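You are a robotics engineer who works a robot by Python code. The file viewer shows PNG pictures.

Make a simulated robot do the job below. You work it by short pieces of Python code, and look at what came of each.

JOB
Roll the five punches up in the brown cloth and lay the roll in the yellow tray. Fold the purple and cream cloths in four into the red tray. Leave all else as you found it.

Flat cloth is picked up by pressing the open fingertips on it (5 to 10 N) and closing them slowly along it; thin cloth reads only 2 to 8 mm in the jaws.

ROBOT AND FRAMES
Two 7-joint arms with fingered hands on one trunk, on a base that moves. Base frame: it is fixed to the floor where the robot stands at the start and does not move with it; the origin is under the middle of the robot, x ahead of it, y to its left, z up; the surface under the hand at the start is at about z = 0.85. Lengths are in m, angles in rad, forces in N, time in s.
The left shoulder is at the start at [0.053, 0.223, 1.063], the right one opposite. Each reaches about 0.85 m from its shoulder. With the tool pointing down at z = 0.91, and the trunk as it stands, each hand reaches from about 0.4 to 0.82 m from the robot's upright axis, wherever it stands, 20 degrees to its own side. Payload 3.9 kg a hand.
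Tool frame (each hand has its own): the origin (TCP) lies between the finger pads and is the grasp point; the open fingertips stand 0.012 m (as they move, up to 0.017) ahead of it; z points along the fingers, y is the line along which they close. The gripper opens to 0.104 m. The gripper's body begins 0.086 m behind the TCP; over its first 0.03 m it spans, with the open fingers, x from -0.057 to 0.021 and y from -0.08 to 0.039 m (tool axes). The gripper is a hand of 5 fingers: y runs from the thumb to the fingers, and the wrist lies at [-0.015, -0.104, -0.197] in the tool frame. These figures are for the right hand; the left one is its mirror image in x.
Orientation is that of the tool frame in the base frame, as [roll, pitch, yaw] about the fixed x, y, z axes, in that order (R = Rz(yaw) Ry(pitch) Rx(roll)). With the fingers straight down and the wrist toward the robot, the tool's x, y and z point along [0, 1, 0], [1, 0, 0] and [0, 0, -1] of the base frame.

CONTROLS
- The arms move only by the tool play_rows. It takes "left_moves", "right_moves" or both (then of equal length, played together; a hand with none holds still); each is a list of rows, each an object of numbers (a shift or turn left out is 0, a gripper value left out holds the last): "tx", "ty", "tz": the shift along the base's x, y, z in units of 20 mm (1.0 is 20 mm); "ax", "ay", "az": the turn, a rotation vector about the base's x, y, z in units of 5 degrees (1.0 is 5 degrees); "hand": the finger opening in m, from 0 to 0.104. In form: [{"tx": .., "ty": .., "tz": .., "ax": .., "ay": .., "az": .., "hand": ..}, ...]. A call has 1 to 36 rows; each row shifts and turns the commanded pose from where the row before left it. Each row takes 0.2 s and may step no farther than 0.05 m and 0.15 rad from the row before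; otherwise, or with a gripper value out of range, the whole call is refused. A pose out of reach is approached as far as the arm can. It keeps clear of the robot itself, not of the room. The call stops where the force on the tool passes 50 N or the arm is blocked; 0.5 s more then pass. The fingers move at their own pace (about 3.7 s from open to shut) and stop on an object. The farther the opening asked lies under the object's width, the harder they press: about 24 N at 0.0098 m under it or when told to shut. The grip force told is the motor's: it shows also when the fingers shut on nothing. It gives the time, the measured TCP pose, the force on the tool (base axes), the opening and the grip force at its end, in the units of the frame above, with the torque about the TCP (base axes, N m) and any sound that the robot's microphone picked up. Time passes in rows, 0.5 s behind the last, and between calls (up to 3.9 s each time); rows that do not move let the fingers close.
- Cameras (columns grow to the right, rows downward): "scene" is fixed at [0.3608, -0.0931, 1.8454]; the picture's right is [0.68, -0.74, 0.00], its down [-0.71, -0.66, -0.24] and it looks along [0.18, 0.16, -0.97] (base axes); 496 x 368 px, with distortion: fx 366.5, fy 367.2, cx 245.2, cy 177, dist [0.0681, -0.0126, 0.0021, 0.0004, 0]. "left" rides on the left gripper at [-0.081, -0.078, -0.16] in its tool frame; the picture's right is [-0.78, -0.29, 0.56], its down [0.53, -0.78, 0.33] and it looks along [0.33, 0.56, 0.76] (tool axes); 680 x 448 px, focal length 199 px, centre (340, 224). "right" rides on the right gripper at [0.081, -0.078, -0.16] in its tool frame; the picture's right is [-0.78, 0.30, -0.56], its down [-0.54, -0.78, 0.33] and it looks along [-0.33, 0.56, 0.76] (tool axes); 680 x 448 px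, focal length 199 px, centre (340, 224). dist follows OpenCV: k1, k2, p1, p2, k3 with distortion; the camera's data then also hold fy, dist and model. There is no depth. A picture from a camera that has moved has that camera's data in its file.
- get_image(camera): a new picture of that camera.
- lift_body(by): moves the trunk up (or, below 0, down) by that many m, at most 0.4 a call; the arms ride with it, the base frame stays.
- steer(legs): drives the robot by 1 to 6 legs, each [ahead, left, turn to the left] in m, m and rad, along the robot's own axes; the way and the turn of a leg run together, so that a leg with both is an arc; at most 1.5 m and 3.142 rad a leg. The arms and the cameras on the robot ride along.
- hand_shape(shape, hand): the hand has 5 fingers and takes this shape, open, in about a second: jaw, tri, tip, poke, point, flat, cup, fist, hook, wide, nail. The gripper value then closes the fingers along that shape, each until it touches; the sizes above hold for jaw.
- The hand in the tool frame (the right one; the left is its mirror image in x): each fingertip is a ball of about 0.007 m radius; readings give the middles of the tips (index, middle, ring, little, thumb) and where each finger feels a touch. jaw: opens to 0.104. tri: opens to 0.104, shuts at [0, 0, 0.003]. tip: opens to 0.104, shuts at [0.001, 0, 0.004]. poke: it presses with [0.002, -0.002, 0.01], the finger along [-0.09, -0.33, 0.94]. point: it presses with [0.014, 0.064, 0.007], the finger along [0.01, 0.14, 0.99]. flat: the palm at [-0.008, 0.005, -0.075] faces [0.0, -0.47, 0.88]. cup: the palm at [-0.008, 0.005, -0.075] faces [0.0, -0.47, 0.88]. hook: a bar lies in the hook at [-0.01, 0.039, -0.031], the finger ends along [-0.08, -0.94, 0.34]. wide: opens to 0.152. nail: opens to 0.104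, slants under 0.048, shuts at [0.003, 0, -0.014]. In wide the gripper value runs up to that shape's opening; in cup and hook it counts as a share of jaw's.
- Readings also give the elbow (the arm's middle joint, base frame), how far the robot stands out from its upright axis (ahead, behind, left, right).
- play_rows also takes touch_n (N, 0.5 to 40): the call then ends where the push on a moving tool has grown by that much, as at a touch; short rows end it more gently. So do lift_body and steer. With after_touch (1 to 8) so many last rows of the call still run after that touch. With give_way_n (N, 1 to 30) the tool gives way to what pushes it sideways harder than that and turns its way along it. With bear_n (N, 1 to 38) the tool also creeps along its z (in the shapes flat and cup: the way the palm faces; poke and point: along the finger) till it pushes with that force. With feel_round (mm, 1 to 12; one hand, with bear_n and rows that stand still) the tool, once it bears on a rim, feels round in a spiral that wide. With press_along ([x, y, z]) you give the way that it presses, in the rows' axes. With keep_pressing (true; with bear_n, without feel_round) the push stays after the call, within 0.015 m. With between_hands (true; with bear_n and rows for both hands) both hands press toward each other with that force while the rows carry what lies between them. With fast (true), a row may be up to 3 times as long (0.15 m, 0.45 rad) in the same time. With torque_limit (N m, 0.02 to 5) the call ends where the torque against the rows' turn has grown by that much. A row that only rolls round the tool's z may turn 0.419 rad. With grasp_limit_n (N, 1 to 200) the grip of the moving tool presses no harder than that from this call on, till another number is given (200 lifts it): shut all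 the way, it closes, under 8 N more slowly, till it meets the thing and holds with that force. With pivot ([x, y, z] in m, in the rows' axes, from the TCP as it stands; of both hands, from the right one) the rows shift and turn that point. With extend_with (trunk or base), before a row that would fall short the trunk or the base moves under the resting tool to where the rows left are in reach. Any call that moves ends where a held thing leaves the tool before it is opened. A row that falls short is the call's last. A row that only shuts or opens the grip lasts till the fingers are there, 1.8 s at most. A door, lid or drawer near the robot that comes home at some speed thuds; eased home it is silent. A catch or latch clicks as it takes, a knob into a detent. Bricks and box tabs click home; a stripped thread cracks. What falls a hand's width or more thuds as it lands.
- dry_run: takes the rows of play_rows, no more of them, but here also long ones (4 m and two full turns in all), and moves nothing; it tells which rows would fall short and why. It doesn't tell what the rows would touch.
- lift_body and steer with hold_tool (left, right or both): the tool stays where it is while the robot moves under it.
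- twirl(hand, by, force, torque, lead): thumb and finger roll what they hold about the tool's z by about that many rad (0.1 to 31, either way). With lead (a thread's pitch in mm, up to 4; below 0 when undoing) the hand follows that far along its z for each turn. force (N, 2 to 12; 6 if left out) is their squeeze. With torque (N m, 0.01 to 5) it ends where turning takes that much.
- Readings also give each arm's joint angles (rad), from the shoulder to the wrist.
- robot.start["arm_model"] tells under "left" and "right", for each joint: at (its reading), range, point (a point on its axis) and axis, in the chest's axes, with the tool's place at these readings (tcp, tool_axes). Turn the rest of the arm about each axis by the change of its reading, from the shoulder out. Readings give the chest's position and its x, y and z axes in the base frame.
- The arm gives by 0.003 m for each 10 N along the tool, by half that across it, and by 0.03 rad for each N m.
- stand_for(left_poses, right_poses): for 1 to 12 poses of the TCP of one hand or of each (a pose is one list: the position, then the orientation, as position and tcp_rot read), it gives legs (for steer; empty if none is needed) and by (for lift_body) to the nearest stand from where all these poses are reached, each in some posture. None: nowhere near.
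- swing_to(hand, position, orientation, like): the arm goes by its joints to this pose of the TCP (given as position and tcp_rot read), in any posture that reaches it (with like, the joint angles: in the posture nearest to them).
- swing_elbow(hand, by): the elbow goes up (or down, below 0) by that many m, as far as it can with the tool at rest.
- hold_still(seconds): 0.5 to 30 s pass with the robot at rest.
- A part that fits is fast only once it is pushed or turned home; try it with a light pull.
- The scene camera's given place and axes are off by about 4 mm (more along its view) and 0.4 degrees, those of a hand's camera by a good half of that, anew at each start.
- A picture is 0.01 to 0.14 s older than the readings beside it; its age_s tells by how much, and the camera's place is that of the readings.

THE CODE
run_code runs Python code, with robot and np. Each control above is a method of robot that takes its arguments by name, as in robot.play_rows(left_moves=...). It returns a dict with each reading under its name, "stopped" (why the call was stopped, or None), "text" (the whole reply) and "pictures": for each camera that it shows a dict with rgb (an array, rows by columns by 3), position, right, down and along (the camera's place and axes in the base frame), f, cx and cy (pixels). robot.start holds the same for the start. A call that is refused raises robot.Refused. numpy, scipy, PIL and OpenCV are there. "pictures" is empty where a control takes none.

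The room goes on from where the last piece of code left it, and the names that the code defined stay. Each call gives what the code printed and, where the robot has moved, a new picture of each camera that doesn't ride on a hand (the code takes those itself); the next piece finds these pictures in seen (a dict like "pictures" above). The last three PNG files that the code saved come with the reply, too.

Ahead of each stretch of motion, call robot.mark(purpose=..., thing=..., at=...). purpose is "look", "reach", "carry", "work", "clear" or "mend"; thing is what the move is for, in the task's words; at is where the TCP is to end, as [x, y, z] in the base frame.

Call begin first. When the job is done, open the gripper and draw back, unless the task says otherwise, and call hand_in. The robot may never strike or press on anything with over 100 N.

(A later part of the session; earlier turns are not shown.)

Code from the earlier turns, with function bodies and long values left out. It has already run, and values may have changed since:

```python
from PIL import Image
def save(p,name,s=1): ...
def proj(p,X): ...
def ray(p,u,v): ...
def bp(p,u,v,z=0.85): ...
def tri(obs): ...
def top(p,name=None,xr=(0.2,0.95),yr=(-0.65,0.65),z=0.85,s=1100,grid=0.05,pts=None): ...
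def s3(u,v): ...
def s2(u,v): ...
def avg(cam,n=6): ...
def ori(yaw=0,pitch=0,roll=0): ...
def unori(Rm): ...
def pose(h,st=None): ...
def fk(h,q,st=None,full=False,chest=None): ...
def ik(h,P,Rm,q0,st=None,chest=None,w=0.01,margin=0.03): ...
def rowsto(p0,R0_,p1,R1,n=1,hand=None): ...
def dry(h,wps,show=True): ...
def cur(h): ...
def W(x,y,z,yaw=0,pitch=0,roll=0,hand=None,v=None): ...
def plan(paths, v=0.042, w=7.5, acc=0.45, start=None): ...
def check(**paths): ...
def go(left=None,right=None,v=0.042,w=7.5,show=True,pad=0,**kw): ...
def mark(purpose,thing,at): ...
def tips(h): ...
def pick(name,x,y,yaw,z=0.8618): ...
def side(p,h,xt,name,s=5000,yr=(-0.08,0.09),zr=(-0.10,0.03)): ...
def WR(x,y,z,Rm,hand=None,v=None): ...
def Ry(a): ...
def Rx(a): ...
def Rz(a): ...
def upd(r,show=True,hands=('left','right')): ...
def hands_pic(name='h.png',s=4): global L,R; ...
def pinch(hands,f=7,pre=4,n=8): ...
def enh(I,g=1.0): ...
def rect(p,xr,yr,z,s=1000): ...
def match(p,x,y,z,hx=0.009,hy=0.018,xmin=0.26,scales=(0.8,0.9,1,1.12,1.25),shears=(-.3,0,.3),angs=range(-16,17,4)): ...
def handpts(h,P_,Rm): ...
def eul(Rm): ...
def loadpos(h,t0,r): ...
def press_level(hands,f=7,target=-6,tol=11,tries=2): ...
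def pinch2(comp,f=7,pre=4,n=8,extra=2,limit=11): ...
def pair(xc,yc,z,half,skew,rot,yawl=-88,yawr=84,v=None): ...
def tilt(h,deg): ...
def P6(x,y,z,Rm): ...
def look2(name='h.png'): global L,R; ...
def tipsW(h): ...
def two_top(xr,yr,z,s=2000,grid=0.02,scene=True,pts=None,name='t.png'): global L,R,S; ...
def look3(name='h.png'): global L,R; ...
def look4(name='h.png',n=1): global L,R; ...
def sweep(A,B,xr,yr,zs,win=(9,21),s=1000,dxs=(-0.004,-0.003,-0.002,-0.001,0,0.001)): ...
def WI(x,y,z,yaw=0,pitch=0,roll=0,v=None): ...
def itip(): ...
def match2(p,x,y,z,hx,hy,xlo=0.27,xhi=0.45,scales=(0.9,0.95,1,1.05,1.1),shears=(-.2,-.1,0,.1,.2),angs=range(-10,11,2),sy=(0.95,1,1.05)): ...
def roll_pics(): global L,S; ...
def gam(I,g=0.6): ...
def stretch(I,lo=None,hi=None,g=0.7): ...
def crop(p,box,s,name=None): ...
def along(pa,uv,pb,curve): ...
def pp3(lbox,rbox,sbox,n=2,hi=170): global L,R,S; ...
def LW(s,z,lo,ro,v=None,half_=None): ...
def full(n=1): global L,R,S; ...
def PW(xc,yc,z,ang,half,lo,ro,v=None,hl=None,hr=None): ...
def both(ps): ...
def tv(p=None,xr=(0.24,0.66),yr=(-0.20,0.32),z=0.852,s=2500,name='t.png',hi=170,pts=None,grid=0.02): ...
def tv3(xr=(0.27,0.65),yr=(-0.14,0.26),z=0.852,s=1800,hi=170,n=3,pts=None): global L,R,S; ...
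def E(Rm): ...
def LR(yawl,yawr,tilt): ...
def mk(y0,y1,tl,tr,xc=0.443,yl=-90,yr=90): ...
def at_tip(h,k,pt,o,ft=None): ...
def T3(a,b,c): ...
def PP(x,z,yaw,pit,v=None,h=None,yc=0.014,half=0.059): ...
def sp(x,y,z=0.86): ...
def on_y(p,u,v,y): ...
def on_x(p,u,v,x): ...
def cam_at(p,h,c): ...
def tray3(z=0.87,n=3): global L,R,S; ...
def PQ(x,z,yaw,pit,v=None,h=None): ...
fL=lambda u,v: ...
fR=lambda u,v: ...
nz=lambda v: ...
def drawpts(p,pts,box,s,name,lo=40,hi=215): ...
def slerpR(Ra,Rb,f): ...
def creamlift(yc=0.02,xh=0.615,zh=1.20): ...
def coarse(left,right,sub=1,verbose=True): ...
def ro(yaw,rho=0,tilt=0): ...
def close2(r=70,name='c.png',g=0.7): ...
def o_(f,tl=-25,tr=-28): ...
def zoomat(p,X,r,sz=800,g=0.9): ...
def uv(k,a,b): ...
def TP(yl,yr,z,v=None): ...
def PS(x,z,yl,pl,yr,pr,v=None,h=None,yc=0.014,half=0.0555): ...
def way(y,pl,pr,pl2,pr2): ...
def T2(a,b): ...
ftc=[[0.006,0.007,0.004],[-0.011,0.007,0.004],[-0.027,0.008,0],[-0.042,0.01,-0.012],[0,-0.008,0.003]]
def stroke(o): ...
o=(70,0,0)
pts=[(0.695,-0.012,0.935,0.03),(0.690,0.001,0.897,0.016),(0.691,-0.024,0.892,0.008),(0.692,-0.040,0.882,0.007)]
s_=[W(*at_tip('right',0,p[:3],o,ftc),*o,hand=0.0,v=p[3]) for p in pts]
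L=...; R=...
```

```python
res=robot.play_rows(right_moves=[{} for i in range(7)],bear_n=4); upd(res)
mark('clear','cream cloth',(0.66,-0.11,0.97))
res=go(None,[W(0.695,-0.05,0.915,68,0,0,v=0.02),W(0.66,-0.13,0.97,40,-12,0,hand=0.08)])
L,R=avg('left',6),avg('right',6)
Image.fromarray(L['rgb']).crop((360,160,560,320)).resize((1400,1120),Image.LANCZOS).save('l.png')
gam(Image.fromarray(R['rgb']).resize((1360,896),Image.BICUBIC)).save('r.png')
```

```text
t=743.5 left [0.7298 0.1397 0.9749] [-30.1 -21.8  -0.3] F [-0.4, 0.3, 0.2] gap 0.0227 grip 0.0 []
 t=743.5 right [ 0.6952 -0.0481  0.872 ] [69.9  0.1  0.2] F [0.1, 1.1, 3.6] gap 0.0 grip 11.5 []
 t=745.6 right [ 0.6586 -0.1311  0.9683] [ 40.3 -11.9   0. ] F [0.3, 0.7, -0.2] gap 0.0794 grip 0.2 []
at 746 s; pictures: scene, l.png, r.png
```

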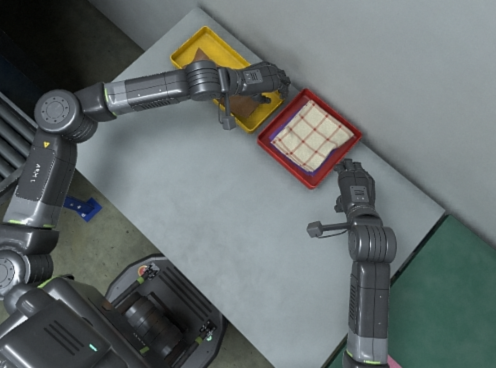

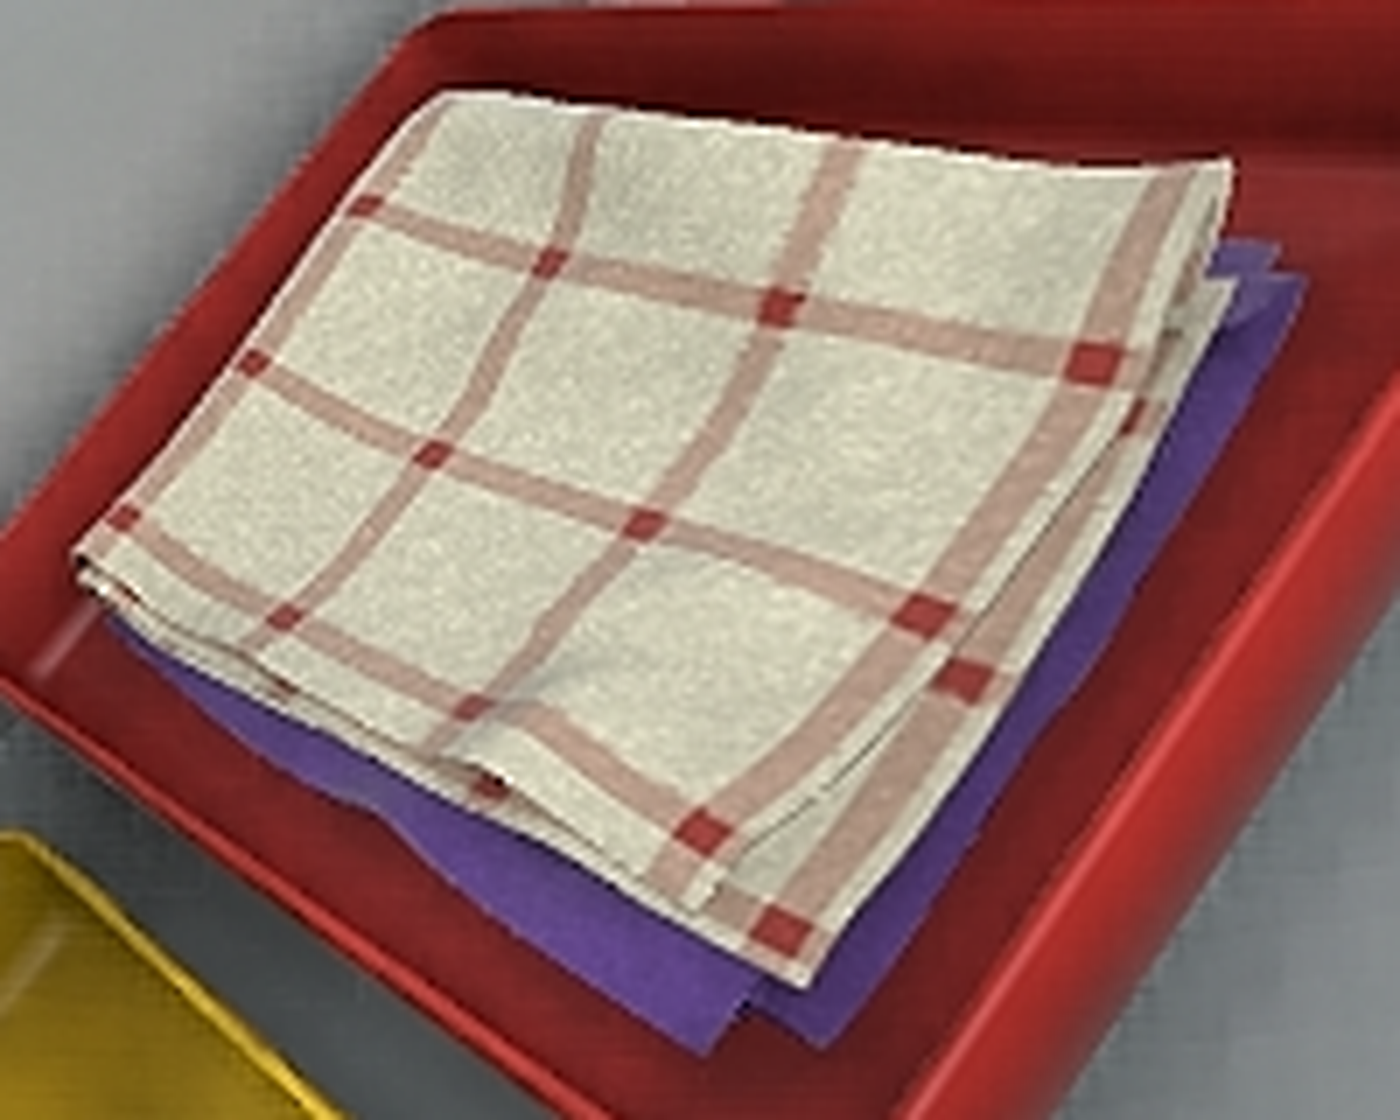

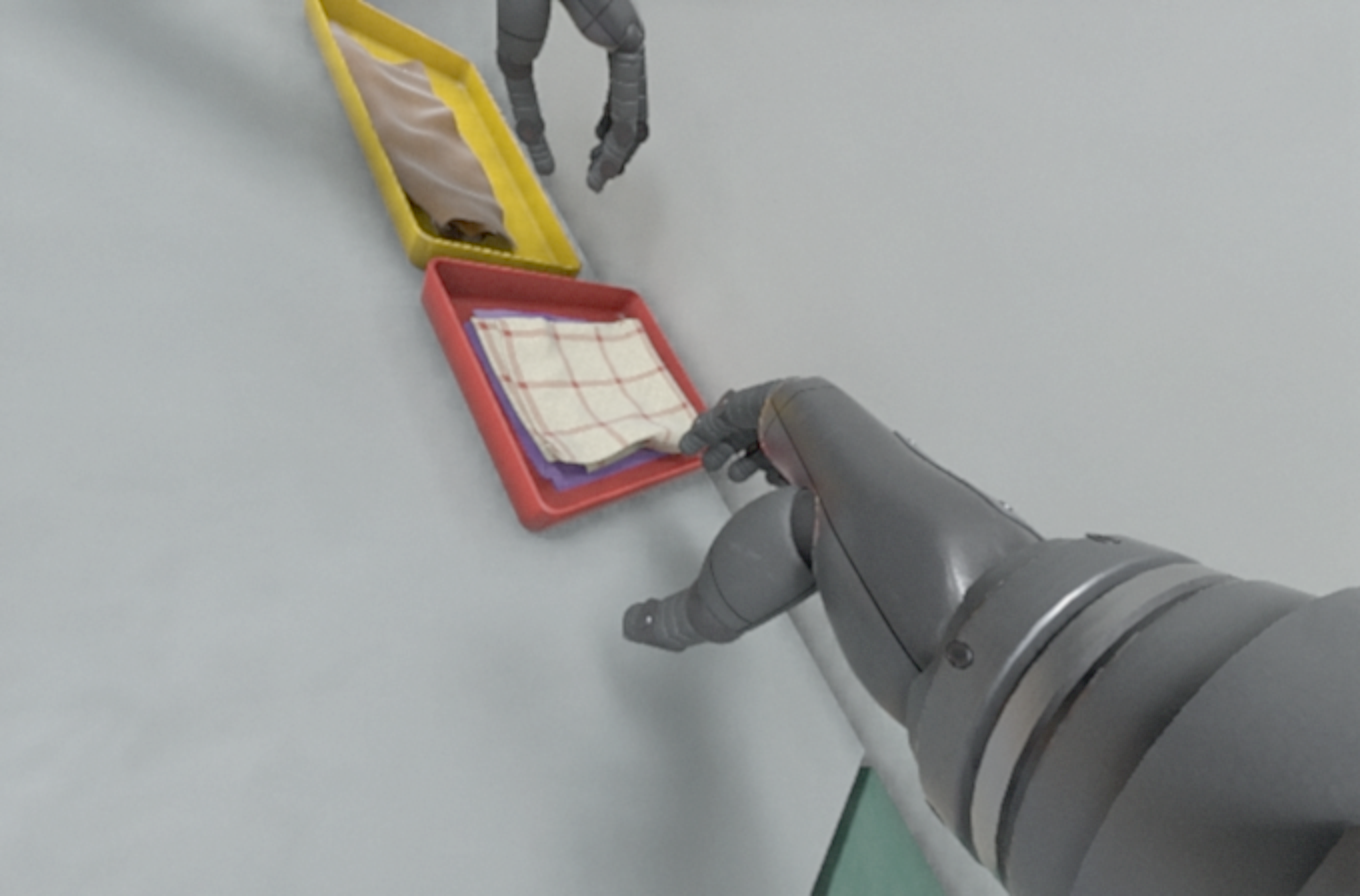

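```python
l=[W(0.52,0.30,1.03,-15,-15,0,hand=0.1)]; r=[W(0.52,-0.25,1.03,20,-15,0,hand=0.1)]
if check(left=l,right=r):
    mark('clear','cream cloth',(0.52,0.30,1.03))
    res=go(l,r,v=0.03,pad=4); full(5)
```

```text
9 rows: every row is in reach
 t=749.5 left [0.5202 0.3003 1.0306] [-15.  -15.3   0. ] F [-0.4, 0.1, 0.2] gap 0.0964 grip 0.1 []
 t=749.5 right [ 0.5212 -0.2495  1.0303] [ 20.  -15.1  -0.2] F [0.7, 0.4, 0.1] gap 0.096 grip 0.0 []
at 749 s; pictures: scene, r.png, l.png, s.png
```

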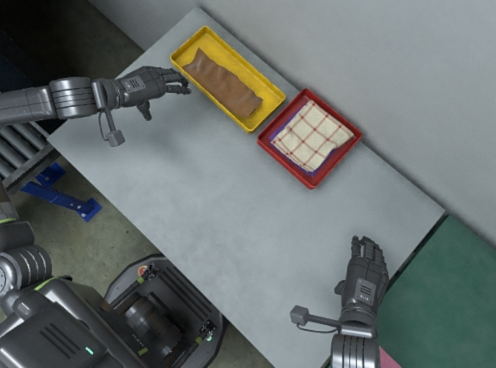

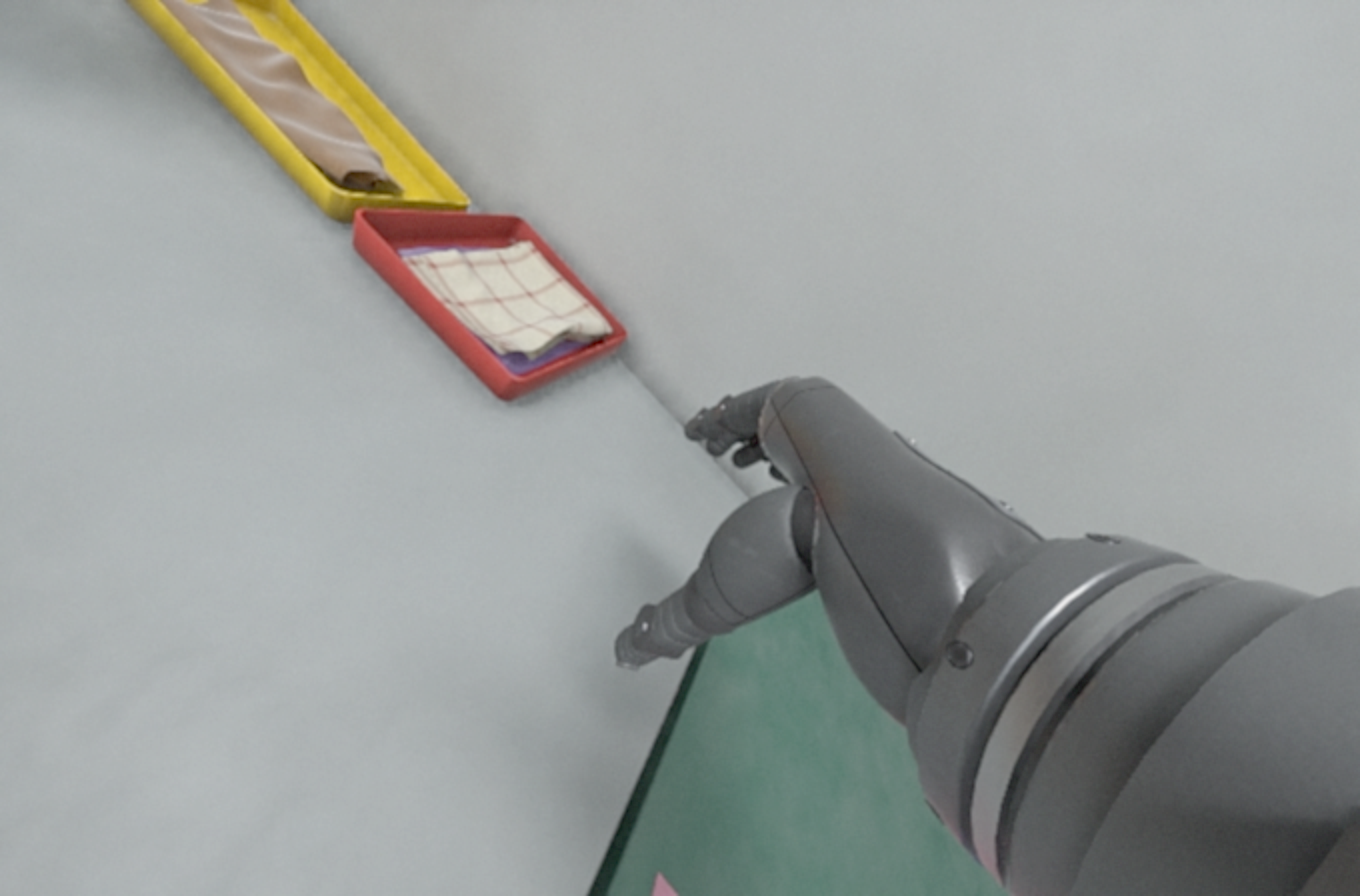

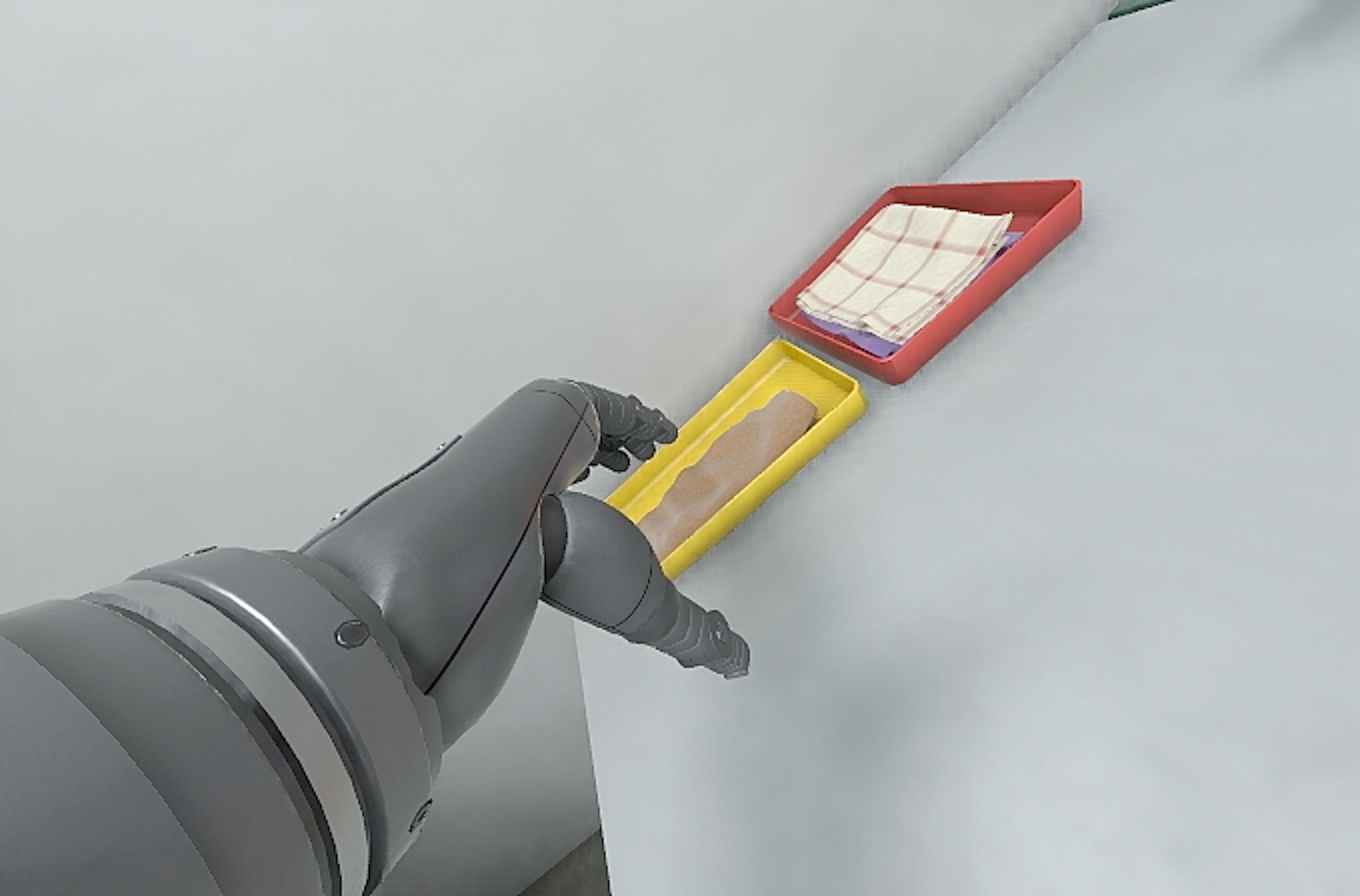

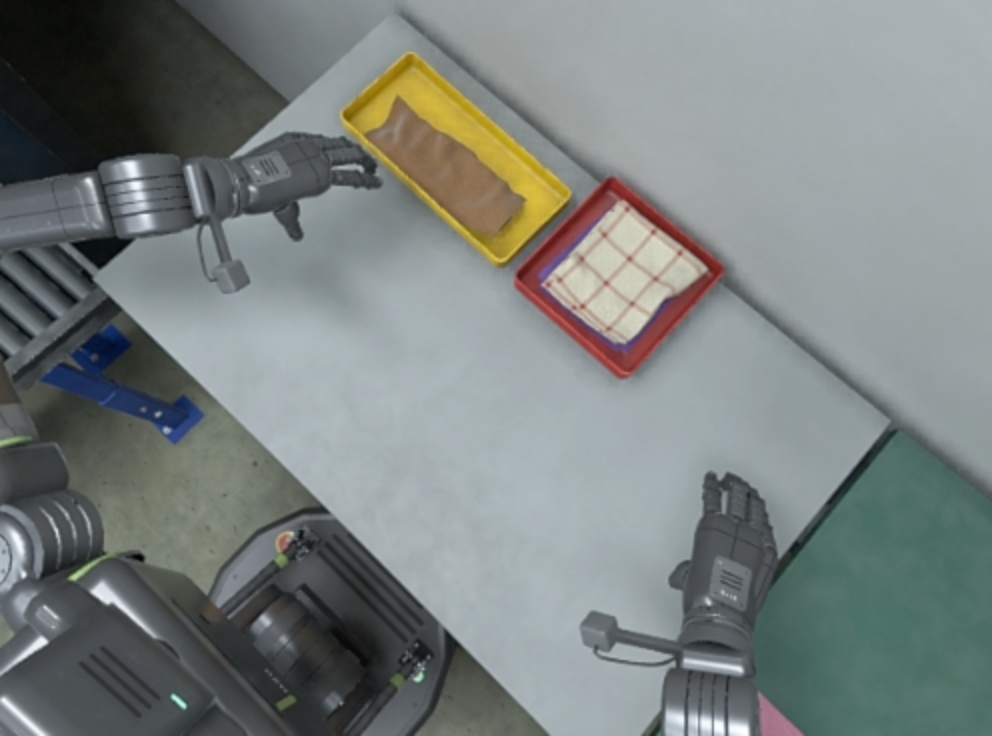

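```python
s0=robot.start['pictures']['scene']; S=avg('scene',8)
I=Image.new('RGB',(1984,736))
I.paste(gam(Image.fromarray(s0['rgb']).resize((992,736),Image.BICUBIC),0.8),(0,0)); I.paste(gam(Image.fromarray(S['rgb']).resize((992,736),Image.BICUBIC),0.8),(992,0)); I.save('s.png')
tv(S,(0.60,0.88),(-0.12,0.50),z=0.868,s=2200,name='t.png',hi=215)
```

```text
at 749 s; pictures: s.png, t.png
```

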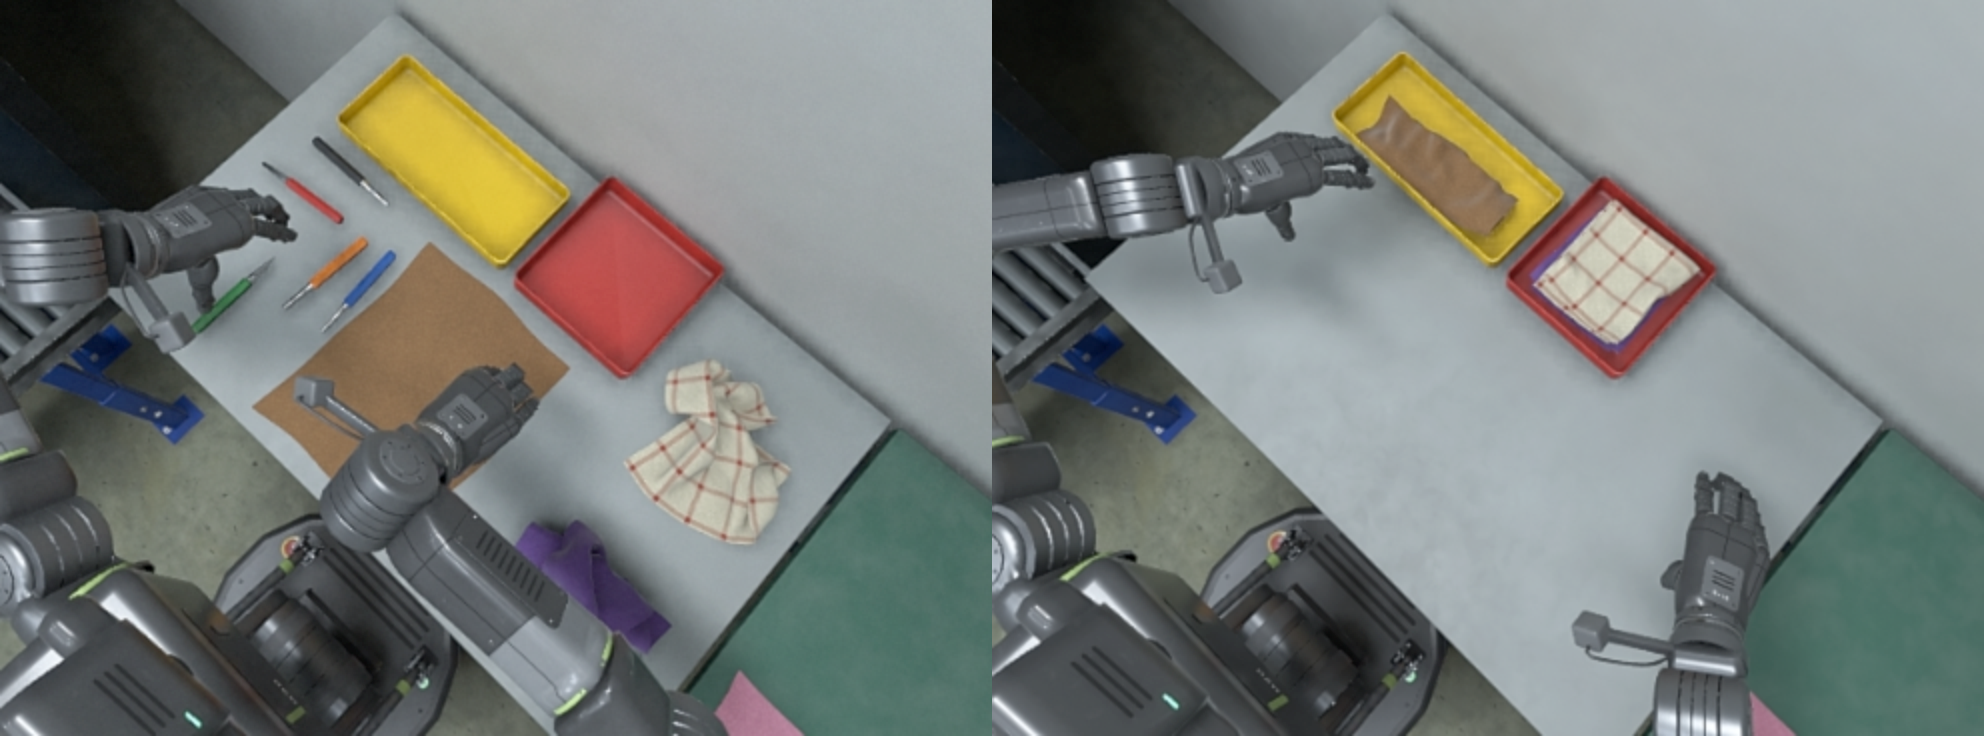

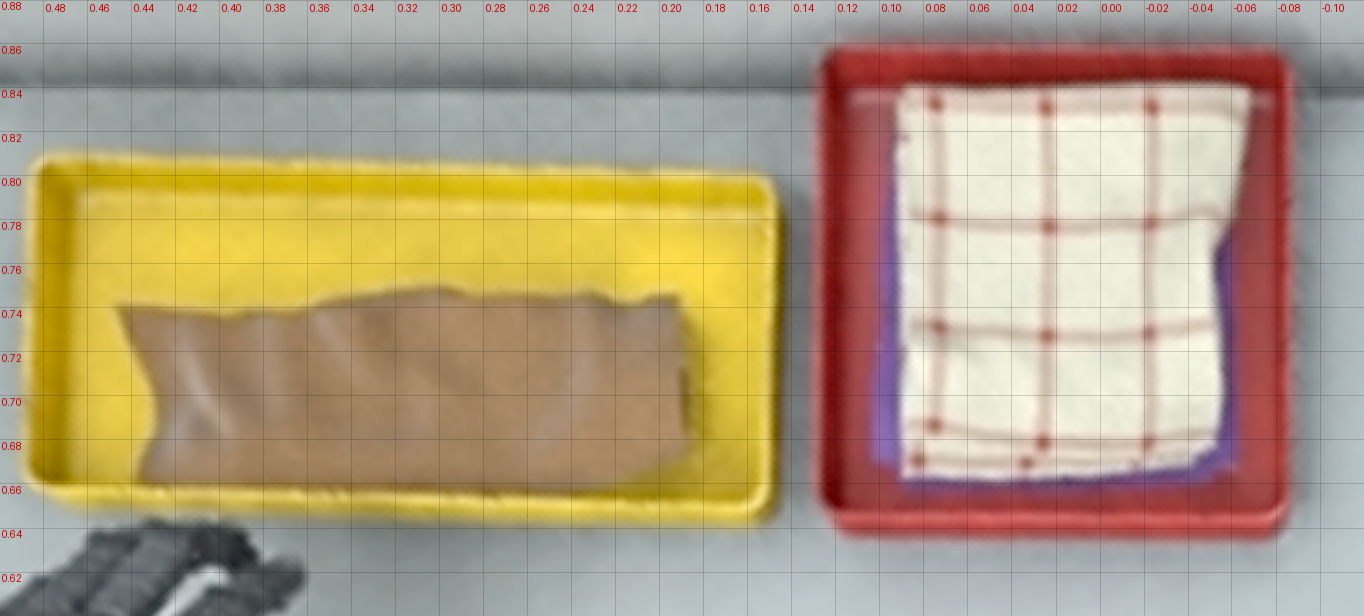

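Request:
hand_in()

```text
Handed in.
```

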